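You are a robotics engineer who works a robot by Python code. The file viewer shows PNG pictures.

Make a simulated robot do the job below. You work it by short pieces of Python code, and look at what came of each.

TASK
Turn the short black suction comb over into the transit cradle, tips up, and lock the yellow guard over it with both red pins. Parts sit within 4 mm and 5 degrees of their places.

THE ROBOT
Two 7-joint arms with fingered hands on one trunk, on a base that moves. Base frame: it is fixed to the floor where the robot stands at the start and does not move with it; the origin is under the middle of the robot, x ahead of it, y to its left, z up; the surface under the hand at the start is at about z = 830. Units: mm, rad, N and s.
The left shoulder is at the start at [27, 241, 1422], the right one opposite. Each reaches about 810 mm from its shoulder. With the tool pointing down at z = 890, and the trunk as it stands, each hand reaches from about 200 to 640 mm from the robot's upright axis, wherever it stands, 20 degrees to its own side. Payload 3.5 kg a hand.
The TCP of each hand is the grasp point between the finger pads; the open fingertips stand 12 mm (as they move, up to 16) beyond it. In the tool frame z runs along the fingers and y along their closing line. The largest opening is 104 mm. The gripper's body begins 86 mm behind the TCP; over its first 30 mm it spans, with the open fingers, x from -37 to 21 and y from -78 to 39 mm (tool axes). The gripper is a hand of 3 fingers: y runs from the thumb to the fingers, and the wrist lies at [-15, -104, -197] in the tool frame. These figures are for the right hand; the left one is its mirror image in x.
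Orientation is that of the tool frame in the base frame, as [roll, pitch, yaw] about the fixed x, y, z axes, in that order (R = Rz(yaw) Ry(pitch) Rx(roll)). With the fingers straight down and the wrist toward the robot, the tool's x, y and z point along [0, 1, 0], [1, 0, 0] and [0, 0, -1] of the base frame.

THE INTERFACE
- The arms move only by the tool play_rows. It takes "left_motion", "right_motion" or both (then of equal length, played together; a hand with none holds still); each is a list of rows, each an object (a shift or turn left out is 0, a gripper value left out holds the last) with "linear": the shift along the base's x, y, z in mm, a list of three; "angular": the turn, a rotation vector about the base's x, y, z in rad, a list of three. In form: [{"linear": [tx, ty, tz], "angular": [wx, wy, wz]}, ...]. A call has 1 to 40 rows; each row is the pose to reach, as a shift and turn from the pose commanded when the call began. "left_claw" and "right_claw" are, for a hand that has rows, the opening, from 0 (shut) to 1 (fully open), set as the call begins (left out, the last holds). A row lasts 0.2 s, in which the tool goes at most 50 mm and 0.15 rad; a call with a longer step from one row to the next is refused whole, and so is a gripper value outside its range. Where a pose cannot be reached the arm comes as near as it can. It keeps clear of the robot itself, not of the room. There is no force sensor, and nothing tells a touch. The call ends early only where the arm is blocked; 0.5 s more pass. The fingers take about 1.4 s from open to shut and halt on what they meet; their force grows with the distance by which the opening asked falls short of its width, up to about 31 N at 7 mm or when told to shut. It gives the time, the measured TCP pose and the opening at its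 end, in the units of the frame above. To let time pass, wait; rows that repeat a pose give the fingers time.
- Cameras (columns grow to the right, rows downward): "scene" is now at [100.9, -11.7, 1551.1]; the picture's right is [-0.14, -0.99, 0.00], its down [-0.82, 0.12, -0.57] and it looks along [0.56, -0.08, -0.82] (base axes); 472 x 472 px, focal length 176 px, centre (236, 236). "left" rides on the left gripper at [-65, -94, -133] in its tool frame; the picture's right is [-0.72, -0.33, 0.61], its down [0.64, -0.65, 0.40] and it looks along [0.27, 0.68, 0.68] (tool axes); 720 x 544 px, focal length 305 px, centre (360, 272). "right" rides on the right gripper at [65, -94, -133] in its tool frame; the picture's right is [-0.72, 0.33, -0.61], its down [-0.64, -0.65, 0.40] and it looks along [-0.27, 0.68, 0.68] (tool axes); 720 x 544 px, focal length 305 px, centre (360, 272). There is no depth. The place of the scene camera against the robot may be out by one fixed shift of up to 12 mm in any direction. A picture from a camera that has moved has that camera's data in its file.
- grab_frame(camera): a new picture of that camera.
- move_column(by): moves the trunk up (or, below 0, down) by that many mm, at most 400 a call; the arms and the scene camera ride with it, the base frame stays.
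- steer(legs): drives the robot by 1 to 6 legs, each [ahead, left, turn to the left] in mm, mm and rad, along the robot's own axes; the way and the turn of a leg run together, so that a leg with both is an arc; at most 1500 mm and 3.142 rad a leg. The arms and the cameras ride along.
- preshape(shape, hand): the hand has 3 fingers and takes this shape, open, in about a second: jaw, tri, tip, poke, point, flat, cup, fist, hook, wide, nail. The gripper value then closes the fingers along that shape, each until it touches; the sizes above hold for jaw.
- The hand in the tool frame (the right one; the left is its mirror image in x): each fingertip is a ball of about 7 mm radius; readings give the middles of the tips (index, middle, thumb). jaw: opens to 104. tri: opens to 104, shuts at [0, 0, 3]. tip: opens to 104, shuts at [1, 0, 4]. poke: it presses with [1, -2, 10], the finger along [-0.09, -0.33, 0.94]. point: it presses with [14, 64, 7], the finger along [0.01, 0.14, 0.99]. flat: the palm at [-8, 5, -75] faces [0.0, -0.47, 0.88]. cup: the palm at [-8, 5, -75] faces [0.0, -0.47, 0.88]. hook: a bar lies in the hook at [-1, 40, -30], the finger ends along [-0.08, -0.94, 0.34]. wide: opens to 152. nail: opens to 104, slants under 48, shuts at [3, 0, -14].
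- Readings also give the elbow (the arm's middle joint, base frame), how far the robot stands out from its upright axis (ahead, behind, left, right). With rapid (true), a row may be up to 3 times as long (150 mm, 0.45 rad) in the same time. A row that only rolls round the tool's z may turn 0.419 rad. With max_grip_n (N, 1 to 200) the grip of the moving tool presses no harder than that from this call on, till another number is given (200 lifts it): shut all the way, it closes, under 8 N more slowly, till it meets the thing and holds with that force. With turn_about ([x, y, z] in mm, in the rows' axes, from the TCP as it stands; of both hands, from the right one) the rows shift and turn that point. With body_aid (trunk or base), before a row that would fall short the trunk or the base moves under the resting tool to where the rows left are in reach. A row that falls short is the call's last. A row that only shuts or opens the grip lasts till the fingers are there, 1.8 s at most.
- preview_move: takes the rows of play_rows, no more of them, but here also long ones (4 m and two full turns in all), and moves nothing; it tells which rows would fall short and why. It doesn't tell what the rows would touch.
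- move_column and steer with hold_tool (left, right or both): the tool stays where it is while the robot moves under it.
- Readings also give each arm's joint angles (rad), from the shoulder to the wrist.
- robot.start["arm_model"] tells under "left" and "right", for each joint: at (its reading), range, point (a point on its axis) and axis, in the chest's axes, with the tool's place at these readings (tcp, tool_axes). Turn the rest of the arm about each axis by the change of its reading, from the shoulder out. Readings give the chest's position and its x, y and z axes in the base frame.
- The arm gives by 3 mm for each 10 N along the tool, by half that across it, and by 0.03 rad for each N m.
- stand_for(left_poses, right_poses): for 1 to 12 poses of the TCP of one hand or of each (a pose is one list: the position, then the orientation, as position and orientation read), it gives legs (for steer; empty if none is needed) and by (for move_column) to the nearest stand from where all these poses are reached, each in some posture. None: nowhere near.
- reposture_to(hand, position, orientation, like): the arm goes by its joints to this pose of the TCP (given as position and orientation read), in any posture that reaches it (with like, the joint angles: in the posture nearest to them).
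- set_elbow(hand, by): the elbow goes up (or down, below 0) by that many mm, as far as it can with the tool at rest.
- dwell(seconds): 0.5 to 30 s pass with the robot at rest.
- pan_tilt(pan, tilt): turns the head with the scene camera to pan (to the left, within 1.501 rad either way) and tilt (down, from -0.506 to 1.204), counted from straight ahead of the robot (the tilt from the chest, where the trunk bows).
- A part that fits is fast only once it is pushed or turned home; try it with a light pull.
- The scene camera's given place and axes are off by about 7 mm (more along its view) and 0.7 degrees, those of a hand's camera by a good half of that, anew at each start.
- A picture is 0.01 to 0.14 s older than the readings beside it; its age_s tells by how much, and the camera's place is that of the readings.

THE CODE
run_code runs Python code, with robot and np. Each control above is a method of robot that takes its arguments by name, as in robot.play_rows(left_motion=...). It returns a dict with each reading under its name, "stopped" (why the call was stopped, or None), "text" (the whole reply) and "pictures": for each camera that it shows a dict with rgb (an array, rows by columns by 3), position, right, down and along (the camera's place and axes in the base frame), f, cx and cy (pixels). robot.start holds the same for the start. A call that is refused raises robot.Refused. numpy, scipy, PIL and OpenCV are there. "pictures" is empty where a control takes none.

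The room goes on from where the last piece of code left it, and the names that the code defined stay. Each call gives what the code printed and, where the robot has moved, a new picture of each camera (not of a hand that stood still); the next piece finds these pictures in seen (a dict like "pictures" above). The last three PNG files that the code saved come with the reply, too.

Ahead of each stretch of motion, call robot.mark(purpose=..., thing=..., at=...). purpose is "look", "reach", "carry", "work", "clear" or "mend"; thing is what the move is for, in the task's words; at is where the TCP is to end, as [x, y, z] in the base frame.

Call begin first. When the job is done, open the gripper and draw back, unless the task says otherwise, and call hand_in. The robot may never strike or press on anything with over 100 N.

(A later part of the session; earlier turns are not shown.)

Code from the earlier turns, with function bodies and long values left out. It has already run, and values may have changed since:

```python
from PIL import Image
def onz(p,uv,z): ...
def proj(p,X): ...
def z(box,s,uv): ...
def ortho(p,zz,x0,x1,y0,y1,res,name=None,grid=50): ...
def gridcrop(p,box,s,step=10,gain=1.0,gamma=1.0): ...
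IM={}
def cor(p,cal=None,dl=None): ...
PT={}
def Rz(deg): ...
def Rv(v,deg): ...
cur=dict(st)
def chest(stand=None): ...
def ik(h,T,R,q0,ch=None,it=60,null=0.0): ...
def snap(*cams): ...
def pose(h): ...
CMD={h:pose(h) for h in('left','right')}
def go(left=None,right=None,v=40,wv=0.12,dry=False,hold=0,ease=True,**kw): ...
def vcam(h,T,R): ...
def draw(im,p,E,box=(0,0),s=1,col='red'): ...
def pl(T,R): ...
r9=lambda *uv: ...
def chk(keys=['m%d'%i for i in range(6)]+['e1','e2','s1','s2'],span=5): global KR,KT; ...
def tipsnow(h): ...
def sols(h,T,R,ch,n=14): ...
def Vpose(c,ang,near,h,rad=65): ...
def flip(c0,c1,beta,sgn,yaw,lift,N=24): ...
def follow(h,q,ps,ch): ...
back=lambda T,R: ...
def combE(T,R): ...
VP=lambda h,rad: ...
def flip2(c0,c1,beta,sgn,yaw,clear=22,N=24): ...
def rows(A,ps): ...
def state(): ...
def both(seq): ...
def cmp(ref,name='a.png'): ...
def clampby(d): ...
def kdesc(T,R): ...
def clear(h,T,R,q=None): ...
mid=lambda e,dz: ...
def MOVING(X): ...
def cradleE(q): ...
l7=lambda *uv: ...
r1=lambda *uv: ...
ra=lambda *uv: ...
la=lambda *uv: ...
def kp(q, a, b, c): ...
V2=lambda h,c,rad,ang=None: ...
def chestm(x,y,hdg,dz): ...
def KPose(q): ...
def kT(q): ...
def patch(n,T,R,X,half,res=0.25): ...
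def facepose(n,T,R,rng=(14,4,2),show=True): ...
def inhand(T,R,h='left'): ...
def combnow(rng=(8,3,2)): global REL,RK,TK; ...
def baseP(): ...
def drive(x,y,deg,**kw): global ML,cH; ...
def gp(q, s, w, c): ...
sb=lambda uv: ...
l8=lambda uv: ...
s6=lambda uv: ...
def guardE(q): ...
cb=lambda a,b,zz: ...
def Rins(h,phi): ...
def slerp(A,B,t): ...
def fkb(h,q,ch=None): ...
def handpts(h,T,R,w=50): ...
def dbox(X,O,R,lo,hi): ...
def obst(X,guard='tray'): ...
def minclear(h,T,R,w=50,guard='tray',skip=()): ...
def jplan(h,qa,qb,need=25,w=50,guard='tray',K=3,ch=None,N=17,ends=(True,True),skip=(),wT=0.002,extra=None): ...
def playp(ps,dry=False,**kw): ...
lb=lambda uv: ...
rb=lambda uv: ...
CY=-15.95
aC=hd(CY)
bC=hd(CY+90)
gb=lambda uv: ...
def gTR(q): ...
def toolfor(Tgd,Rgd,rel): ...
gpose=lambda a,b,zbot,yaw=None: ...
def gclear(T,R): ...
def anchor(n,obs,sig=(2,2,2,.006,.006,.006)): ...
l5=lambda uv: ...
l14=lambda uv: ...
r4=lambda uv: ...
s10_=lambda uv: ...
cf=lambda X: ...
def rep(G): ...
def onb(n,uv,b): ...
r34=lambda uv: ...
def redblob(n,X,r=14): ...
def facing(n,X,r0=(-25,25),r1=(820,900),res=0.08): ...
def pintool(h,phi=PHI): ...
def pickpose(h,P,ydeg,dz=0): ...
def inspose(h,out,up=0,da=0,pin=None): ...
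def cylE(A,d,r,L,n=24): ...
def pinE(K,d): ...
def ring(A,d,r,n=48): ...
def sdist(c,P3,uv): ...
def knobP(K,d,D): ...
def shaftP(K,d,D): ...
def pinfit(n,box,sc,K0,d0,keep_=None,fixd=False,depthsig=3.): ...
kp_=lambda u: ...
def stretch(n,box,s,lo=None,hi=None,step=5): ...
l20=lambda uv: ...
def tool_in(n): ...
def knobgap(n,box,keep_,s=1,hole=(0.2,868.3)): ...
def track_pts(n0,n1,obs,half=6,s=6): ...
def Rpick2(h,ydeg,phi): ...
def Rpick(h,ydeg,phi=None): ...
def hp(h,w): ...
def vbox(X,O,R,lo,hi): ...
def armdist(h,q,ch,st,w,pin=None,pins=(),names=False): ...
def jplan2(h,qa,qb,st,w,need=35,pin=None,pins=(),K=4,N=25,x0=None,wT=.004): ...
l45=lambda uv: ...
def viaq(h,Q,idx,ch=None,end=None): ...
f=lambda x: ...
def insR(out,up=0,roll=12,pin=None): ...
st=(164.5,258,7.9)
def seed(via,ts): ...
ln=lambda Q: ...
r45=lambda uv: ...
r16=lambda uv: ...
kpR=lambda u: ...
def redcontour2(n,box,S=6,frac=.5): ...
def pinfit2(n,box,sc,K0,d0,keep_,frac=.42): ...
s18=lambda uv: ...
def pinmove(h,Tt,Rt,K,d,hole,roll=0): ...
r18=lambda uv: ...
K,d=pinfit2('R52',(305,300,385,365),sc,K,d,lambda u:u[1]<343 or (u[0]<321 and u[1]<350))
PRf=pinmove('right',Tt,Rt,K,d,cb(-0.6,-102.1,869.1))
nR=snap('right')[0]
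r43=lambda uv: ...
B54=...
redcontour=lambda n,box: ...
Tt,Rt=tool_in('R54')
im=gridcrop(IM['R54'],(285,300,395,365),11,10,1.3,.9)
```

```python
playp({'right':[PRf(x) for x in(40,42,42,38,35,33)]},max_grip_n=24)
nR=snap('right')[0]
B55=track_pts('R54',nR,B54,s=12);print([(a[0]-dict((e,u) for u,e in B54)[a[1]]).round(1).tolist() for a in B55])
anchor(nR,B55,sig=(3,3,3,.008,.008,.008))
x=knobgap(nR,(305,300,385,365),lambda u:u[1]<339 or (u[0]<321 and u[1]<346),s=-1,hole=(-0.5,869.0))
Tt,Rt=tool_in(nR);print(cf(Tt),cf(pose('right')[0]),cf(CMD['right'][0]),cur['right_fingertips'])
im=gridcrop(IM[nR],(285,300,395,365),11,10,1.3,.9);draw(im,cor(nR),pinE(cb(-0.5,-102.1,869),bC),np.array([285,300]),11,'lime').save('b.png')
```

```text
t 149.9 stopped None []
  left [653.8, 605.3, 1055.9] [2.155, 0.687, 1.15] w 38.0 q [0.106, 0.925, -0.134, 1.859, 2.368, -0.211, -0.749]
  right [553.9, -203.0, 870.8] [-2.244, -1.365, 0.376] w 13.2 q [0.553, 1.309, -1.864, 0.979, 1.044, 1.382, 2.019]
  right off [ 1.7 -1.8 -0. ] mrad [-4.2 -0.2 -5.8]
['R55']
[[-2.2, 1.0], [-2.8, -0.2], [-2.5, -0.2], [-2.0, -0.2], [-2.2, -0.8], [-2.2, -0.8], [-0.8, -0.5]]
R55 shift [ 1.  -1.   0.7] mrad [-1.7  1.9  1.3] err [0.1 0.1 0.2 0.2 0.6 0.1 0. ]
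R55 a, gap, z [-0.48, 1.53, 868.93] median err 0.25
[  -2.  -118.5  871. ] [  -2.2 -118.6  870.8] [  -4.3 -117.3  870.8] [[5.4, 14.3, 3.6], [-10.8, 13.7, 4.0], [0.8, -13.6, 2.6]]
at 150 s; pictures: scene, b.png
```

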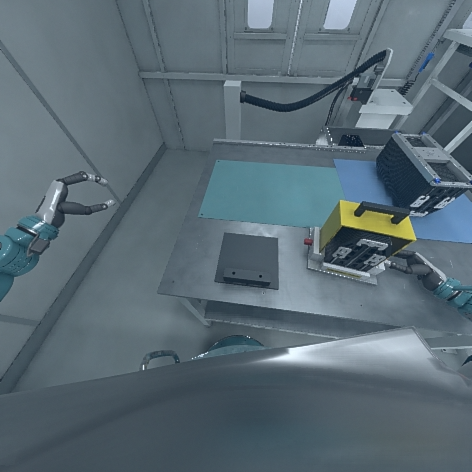

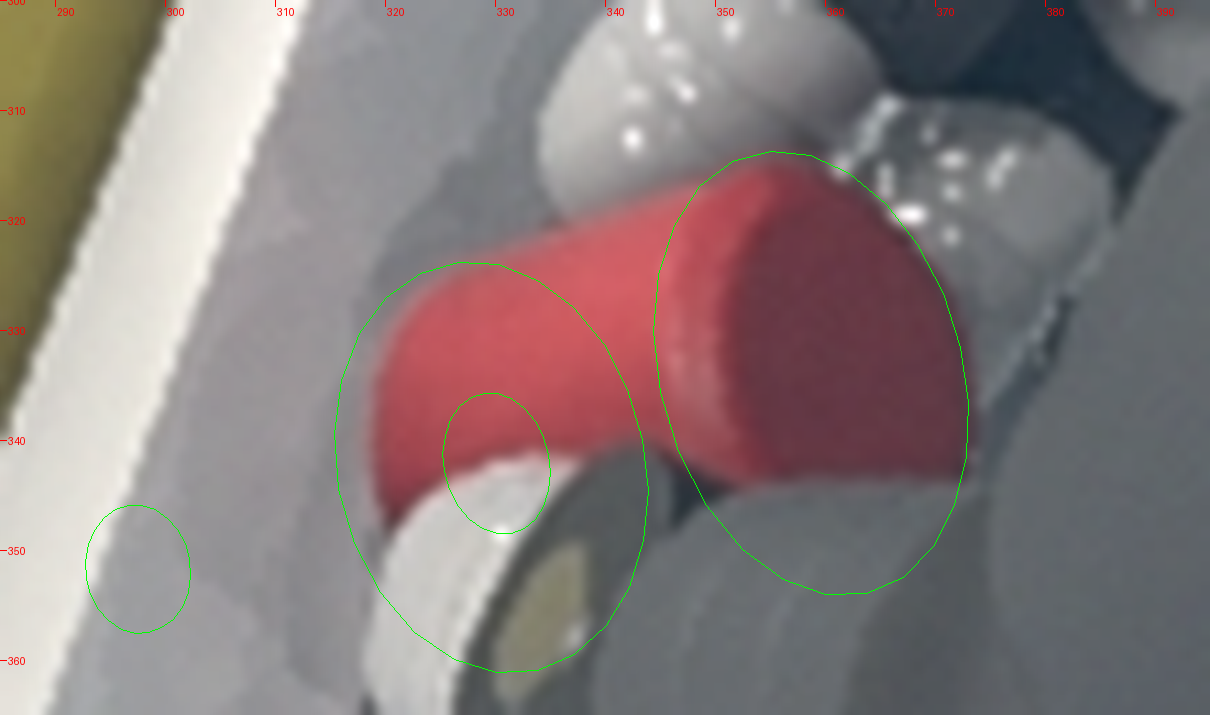

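```python
playp({'right':[PRf(x) for x in(35.5,38,38)]})
T1,R1=PRf(37)
ps=[(T1,R1)]*3+[(T1-bC*dd+[0,0,u],R1) for dd,u in((6,0.5),(20,3),(40,12),(58,30),(68,52),(70,62))]
robot.mark(purpose='clear',thing='red pin',at=[float(x) for x in ps[-1][0]])
r=playp({'right':ps},dry=True)
if 'every row is in reach' in r['text']: playp({'right':ps},right_claw=0.36)
nR=snap('right')[0];nS=snap('scene')[0]
gridcrop(IM[nR],(120,300,400,544),4.8,20,1.3,.9).save('b.png')
```

```text
t 151.0 stopped None []
  left [653.5, 605.1, 1056.1] [2.155, 0.687, 1.15] w 38.0 q [0.106, 0.925, -0.134, 1.857, 2.368, -0.213, -0.749]
  right [554.9, -200.0, 870.8] [-2.25, -1.367, 0.38] w 13.0 q [0.559, 1.318, -1.861, 1.004, 1.04, 1.368, 2.009]
  right off [ 1.3 -3.6 -0. ] mrad [-4.6 -2.5 -7.6]
9 rows: every row is in reach
right fingertips at the last pose, as now bent (base frame): [[550.0, -265.0, 935.0], [547.0, -266.0, 918.0], [523.0, -258.0, 934.0]]
t 153.3 stopped None []
  left [653.9, 605.3, 1055.8] [2.155, 0.687, 1.15] w 38.0 q [0.106, 0.925, -0.134, 1.857, 2.368, -0.211, -0.749]
  right [535.0, -264.7, 931.4] [-2.244, -1.365, 0.376] w 54.0 q [0.531, 1.443, -1.84, 0.913, 0.988, 1.503, 2.176]
  right off [ 0.9  0.  -1.4] mrad [-4.2 -0.2 -5.8]
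['R56']
['S40']
at 153 s; pictures: scene, right, b.png
```

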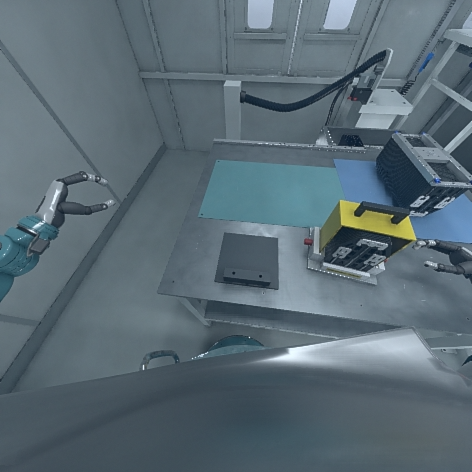

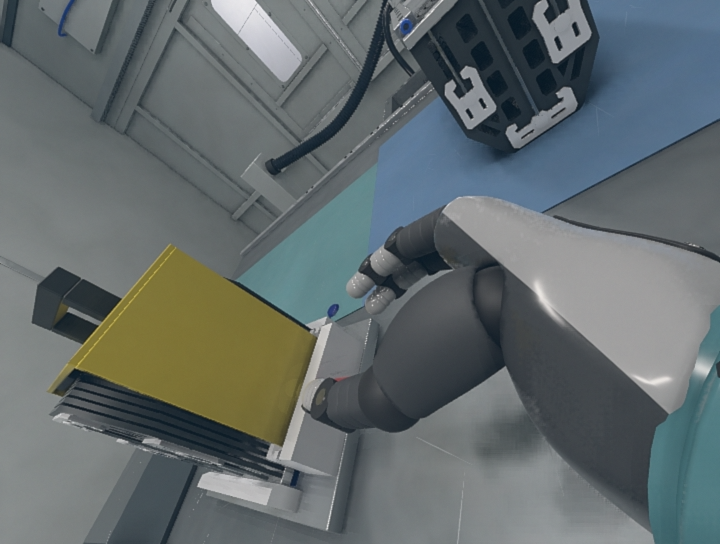

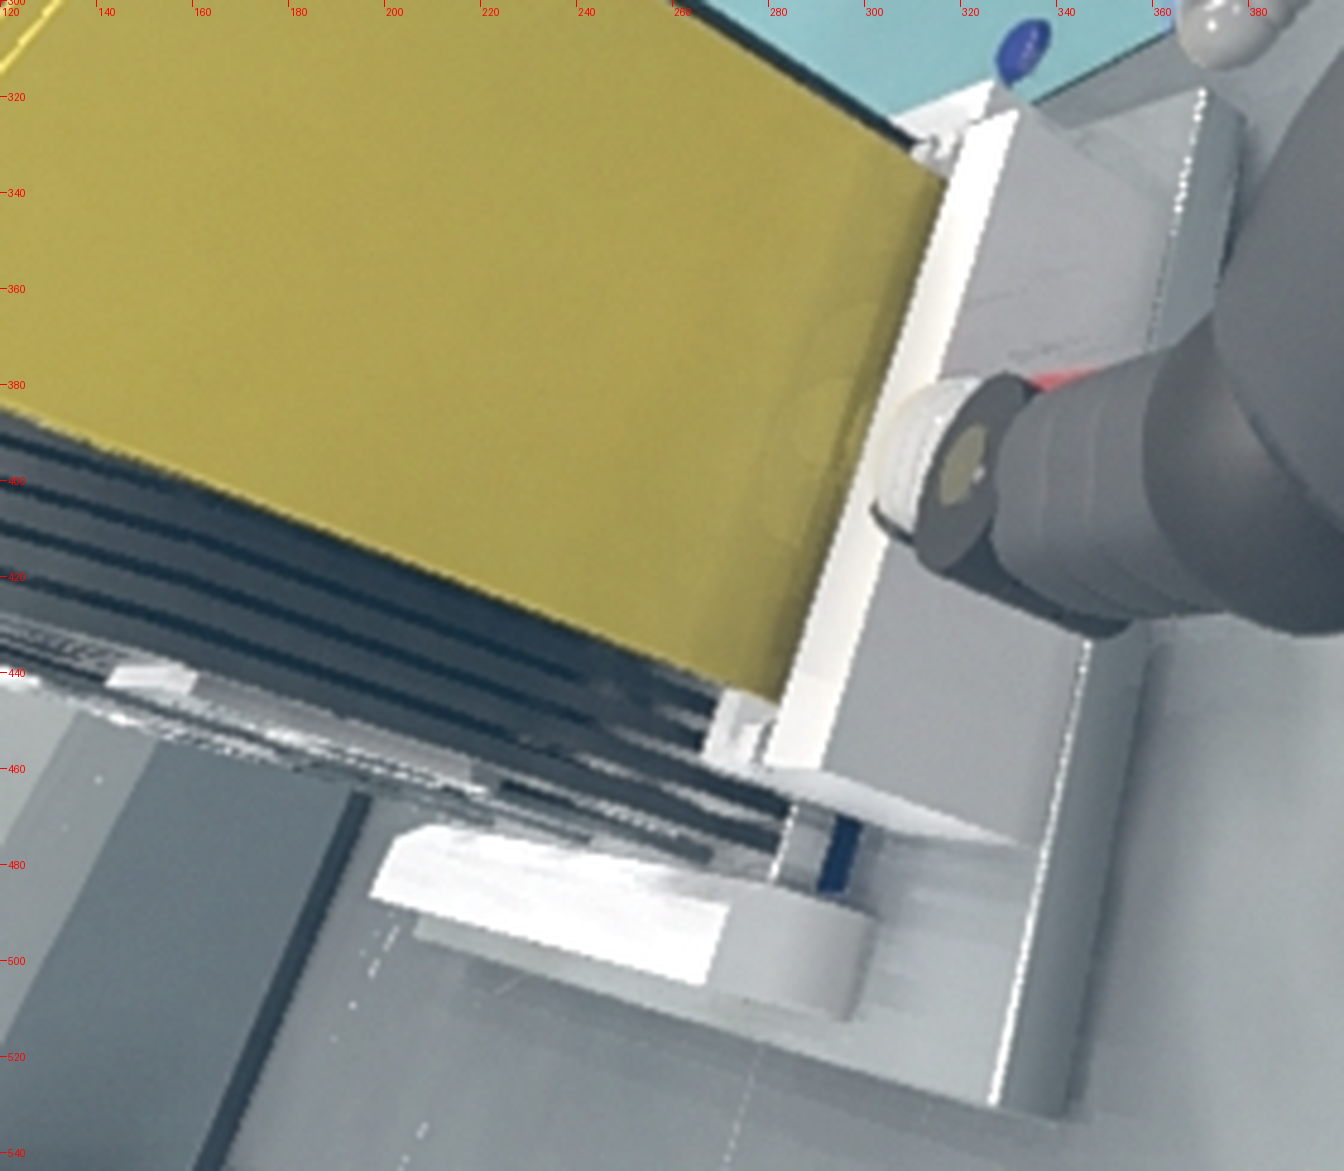

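```python
T0,R0=CMD['right']
for da,db,dz,rot in((0,0,80,0),(30,0,80,0),(30,-10,70,15),(40,0,90,20),(-50,0,60,0),(50,0,60,0)):
    T=T0+da*aC+db*bC+[0,0,dz];R=Rv(aC,-rot-1e-9)@R0;c=vcam('right',T,R)
    q,e,_=ik('right',T,R,np.array(cur['right_joint angles']))
    print((da,db,dz,rot),proj(c,cb(0,-102,869)).round(),proj(c,cb(0,-126,869)).round(),q.round(2),round(e,1),armdist('right',q,chest(),st,54,names=True))
```

```text
(0, 0, 80, 0) [396. 422.] [417. 422.] [ 0.7  1.7 -1.8  1.2  0.8  1.4  2.2] 0.0 (88, 'guard', 0)
(30, 0, 80, 0) [392. 459.] [414. 460.] [ 0.7  1.7 -1.8  1.1  0.8  1.4  2.3] 0.0 (89, 'guard', 2)
(30, -10, 70, 15) [330. 444.] [352. 447.] [ 0.7  1.8 -1.6  1.2  0.6  1.1  2.3] 0.0 (97, 'guard', 2)
(40, 0, 90, 20) [332. 460.] [355. 464.] [ 0.7  1.9 -1.5  1.3  0.5  1.   2.4] 0.0 (87, 'guard', 2)
(-50, 0, 60, 0) [390. 363.] [409. 360.] [ 0.5  1.7 -1.9  1.3  0.9  1.5  2.1] 0.0 (88, 'guard', 0)
(50, 0, 60, 0) [373. 480.] [396. 482.] [ 0.7  1.5 -1.8  0.9  0.8  1.4  2.4] 0.0 (89, 'guard', 2)
at 153 s; pictures: none, as the robot has not moved
```

```python
T=T0+45*aC-8*bC+[0,0,85];R=Rv(aC,-18)@R0
robot.mark(purpose='clear',thing='red pin',at=[float(x) for x in T])
go(right=[(T,R)],v=32,wv=.1,right_claw=0.5)
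nR=snap('right')[0];nS=snap('scene')[0]
gridcrop(IM[nR],(150,340,430,544),4.8,20,1.3,.9).save('b.png')
gridcrop(IM[nS],(290,185,430,300),9,10,1.2,.9).save('a.png')
```

```text
t 154.6 stopped None []
  left [653.8, 605.4, 1055.8] [2.155, 0.687, 1.15] w 38.0 q [0.106, 0.925, -0.134, 1.857, 2.368, -0.211, -0.749]
  right [574.3, -284.8, 1018.1] [-2.813, -1.103, 0.923] w 74.6 q [0.684, 1.81, -1.525, 1.244, 0.501, 1.047, 2.351]
  right off [-0.9 -0.   0.3] mrad [-3.   0.3 -1.5]
['R57']
['S41']
at 155 s; pictures: scene, right, b.png, a.png
```

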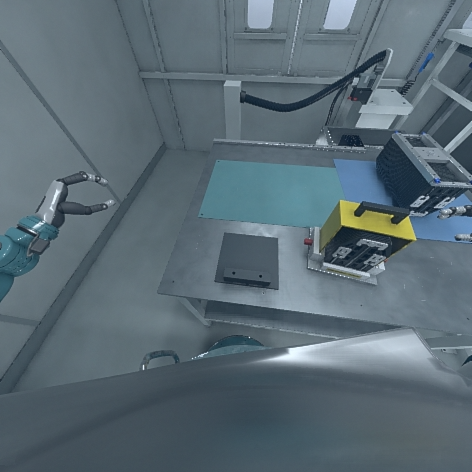

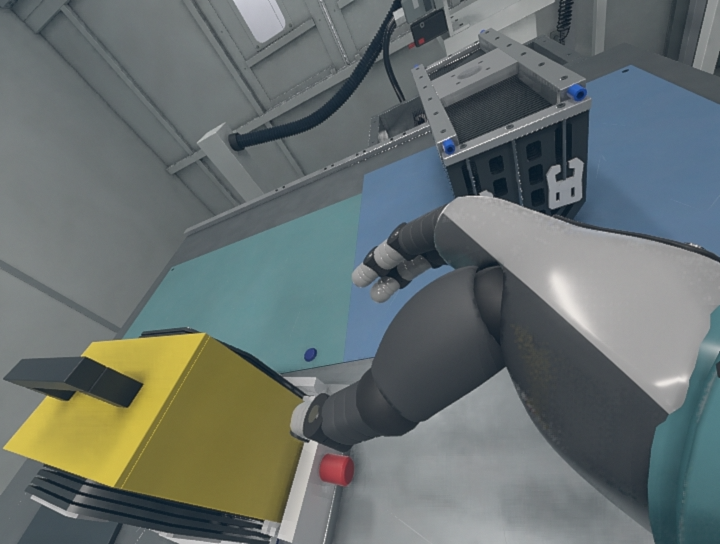

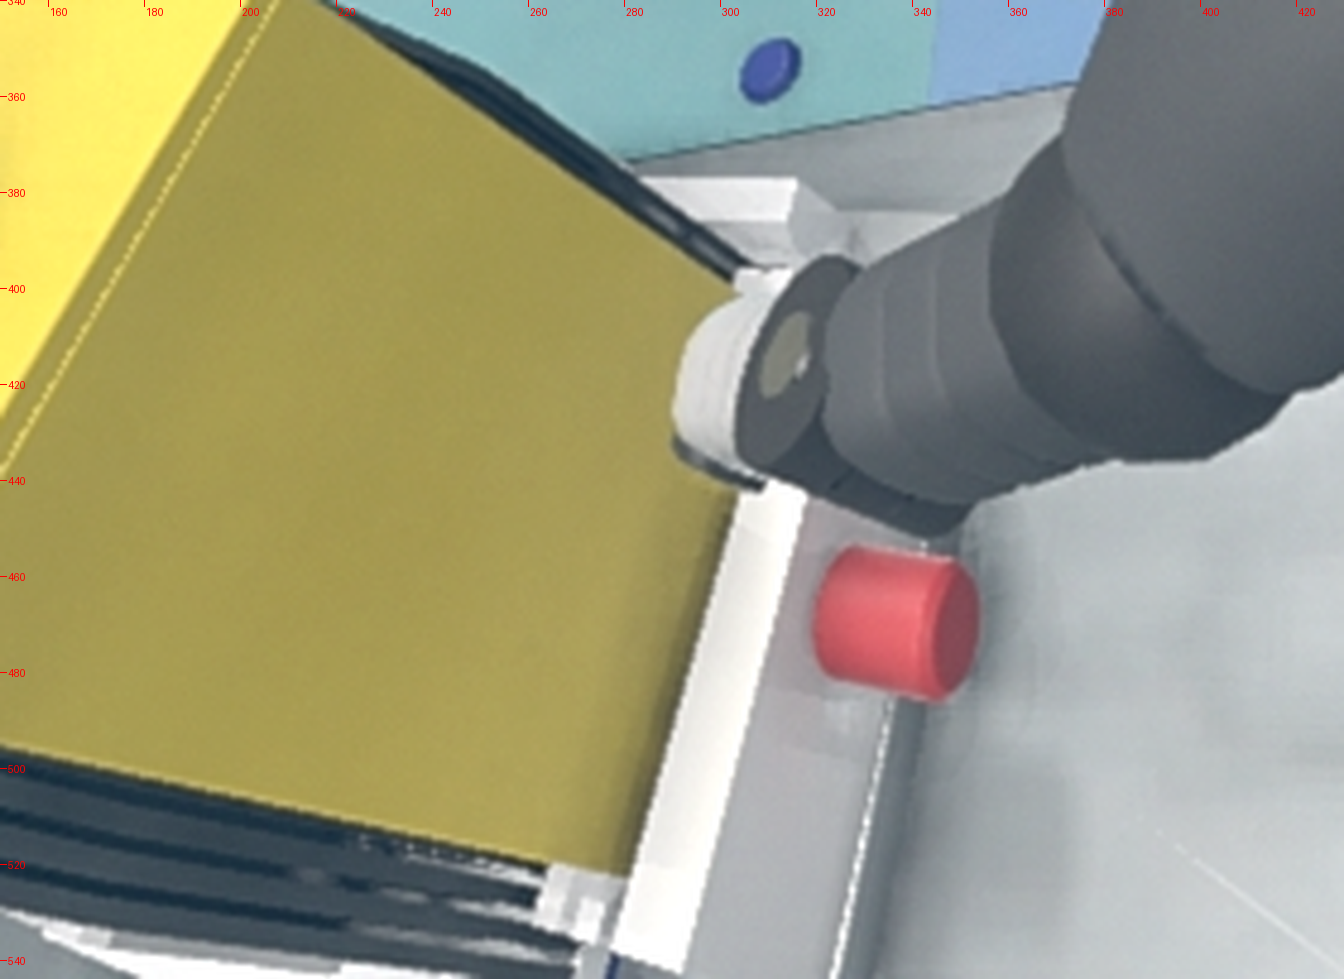

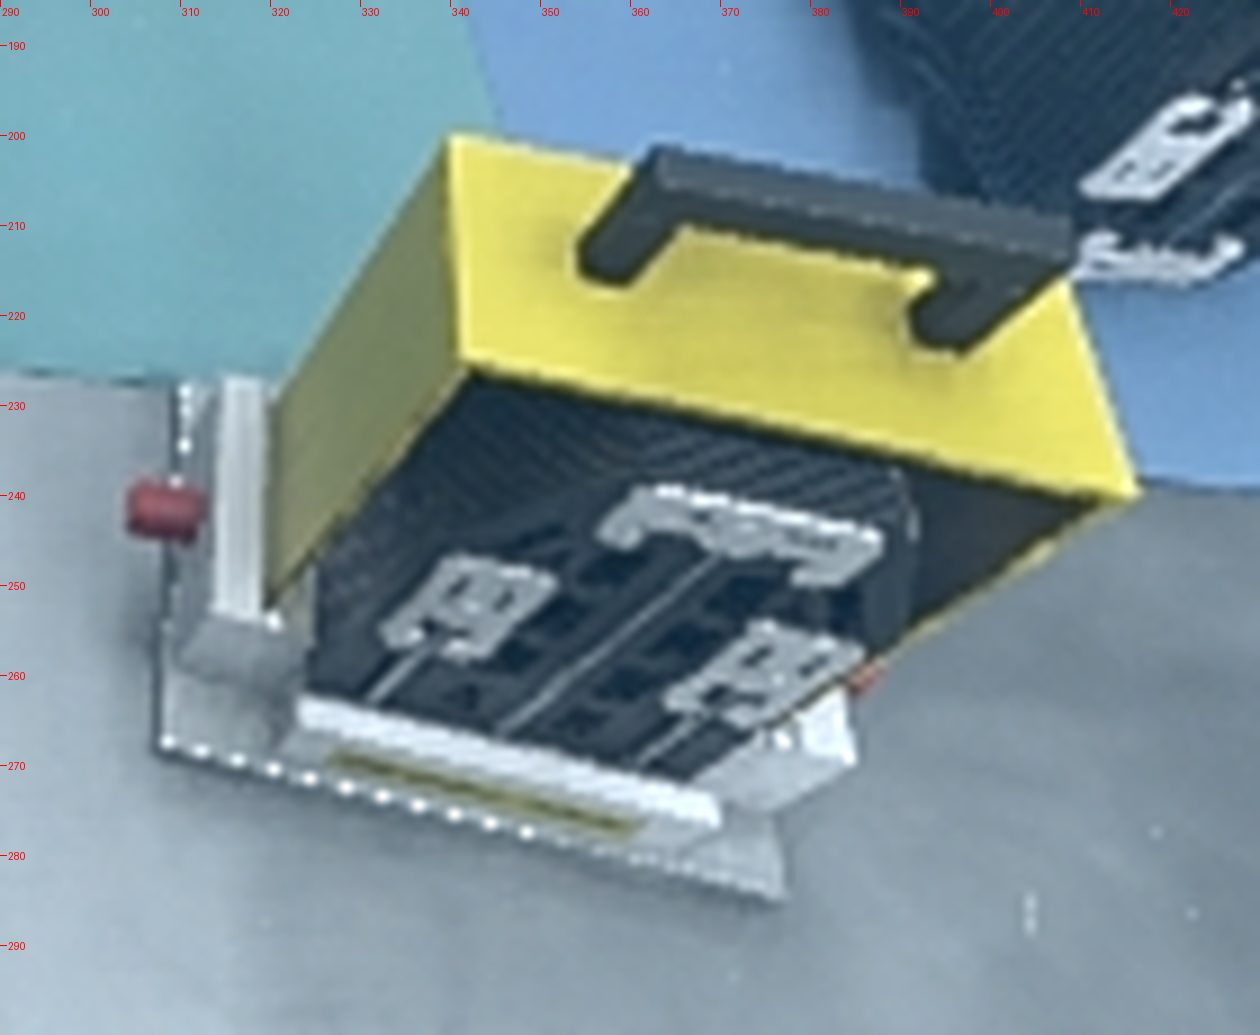

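```python
r48=lambda uv:z((150,340),4.8,uv)
anchor('R57',[(r48((685,972)),'-sa,-bo,zs'),(r48((615,953)),'-sa,-bo2,zs'),(r48((535,920)),'-sa,-bi-ch,zs'),(r48((797,180)),'ao,-fb,zf')],sig=(2,2,2,.004,.004,.004))
x=knobgap('R57',(305,440,370,500),lambda u:True,s=-1,hole=(-0.5,868.3))
s9=lambda uv:z((290,185),9,uv)
anchor('S41',[(s9((163,745)),'-pa,pb,z0'),(s9((787,897)),'-pa,-pb,z0'),(s9((212,615)),'-sa,bo,zs'),(s9((220,376)),'sa,bo,zs'),(s9((857,762)),'-sa,-bo,zs')],sig=(2,2,2,.003,.003,.003))
x=knobgap('S41',(296,232,320,252),lambda u:True,s=1,hole=(0.2,868.0))
print('disc',onz(cor('R57'),r48((771,70)),836),PT['disc'])
W=Image.new('RGB',(1400,700))
for i,n in enumerate(('S0','S41')):
    W.paste(ortho(cor(n),830,400,1300,-750,150,900/700,None,100).resize((700,700)),(700*i,0))
W.save('a.png')
im=gridcrop(IM['R57'],(295,435,375,505),12,10,1.3,.9);draw(im,cor('R57'),pinE(cb(-0.5,-102.1,868.3),bC),np.array([295,435]),12,'lime').save('b.png')
```

```text
R57 shift [-0.6  0.1 -0.1] mrad [-0.1  1.6  0. ] err [0.  0.8 0.7 0.2]
R57 a, gap, z [-0.7, -0.35, 868.27] median err 0.18
S41 shift [-0.9  0.4  0.6] mrad [-0.1  0.6 -1.3] err [0.3 0.2 0.3 0.2 0.3]
S41 a, gap, z [0.23, -0.78, 868.02] median err 0.21
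disc [ 707.8 -139.7  836. ] [ 708.6 -134.6  836.1]
at 155 s; pictures: a.png, b.png
```

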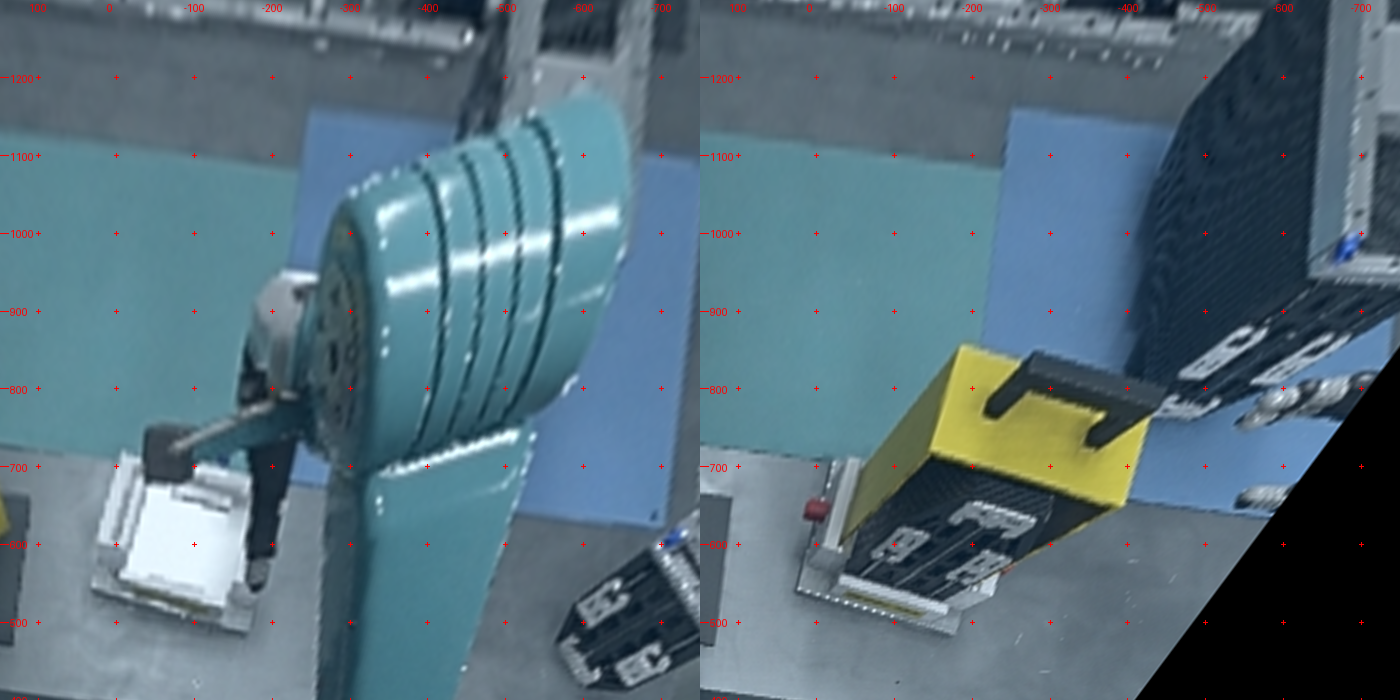

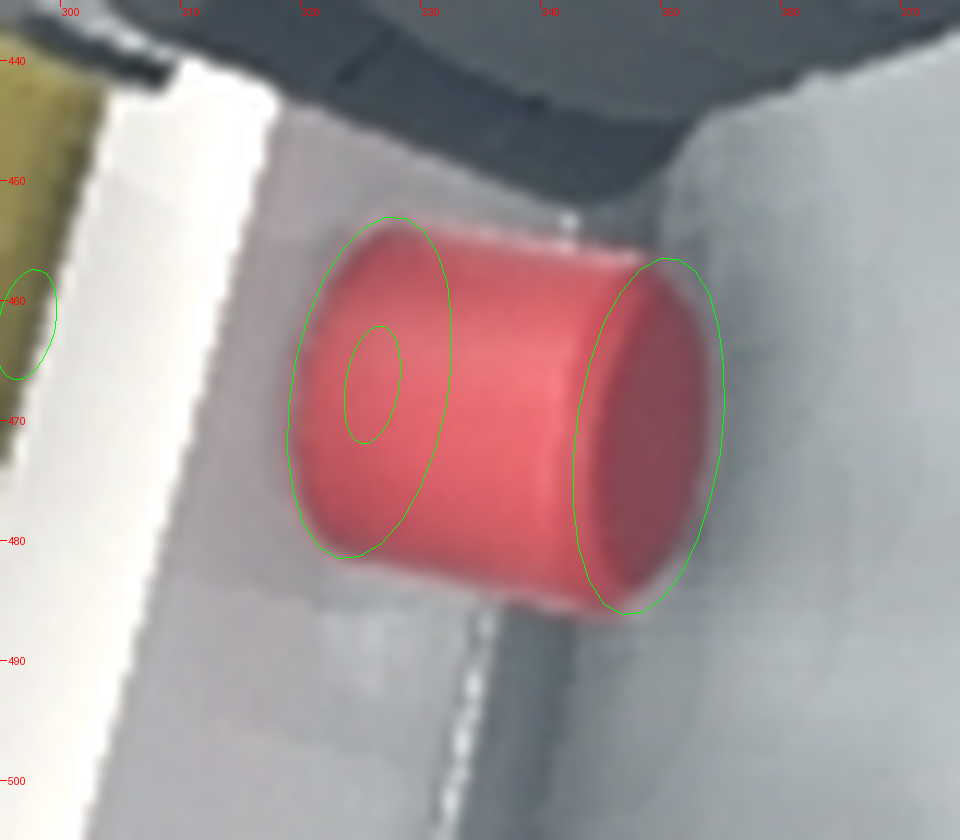

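Request:
hand_in()

```text
Handed in.
```

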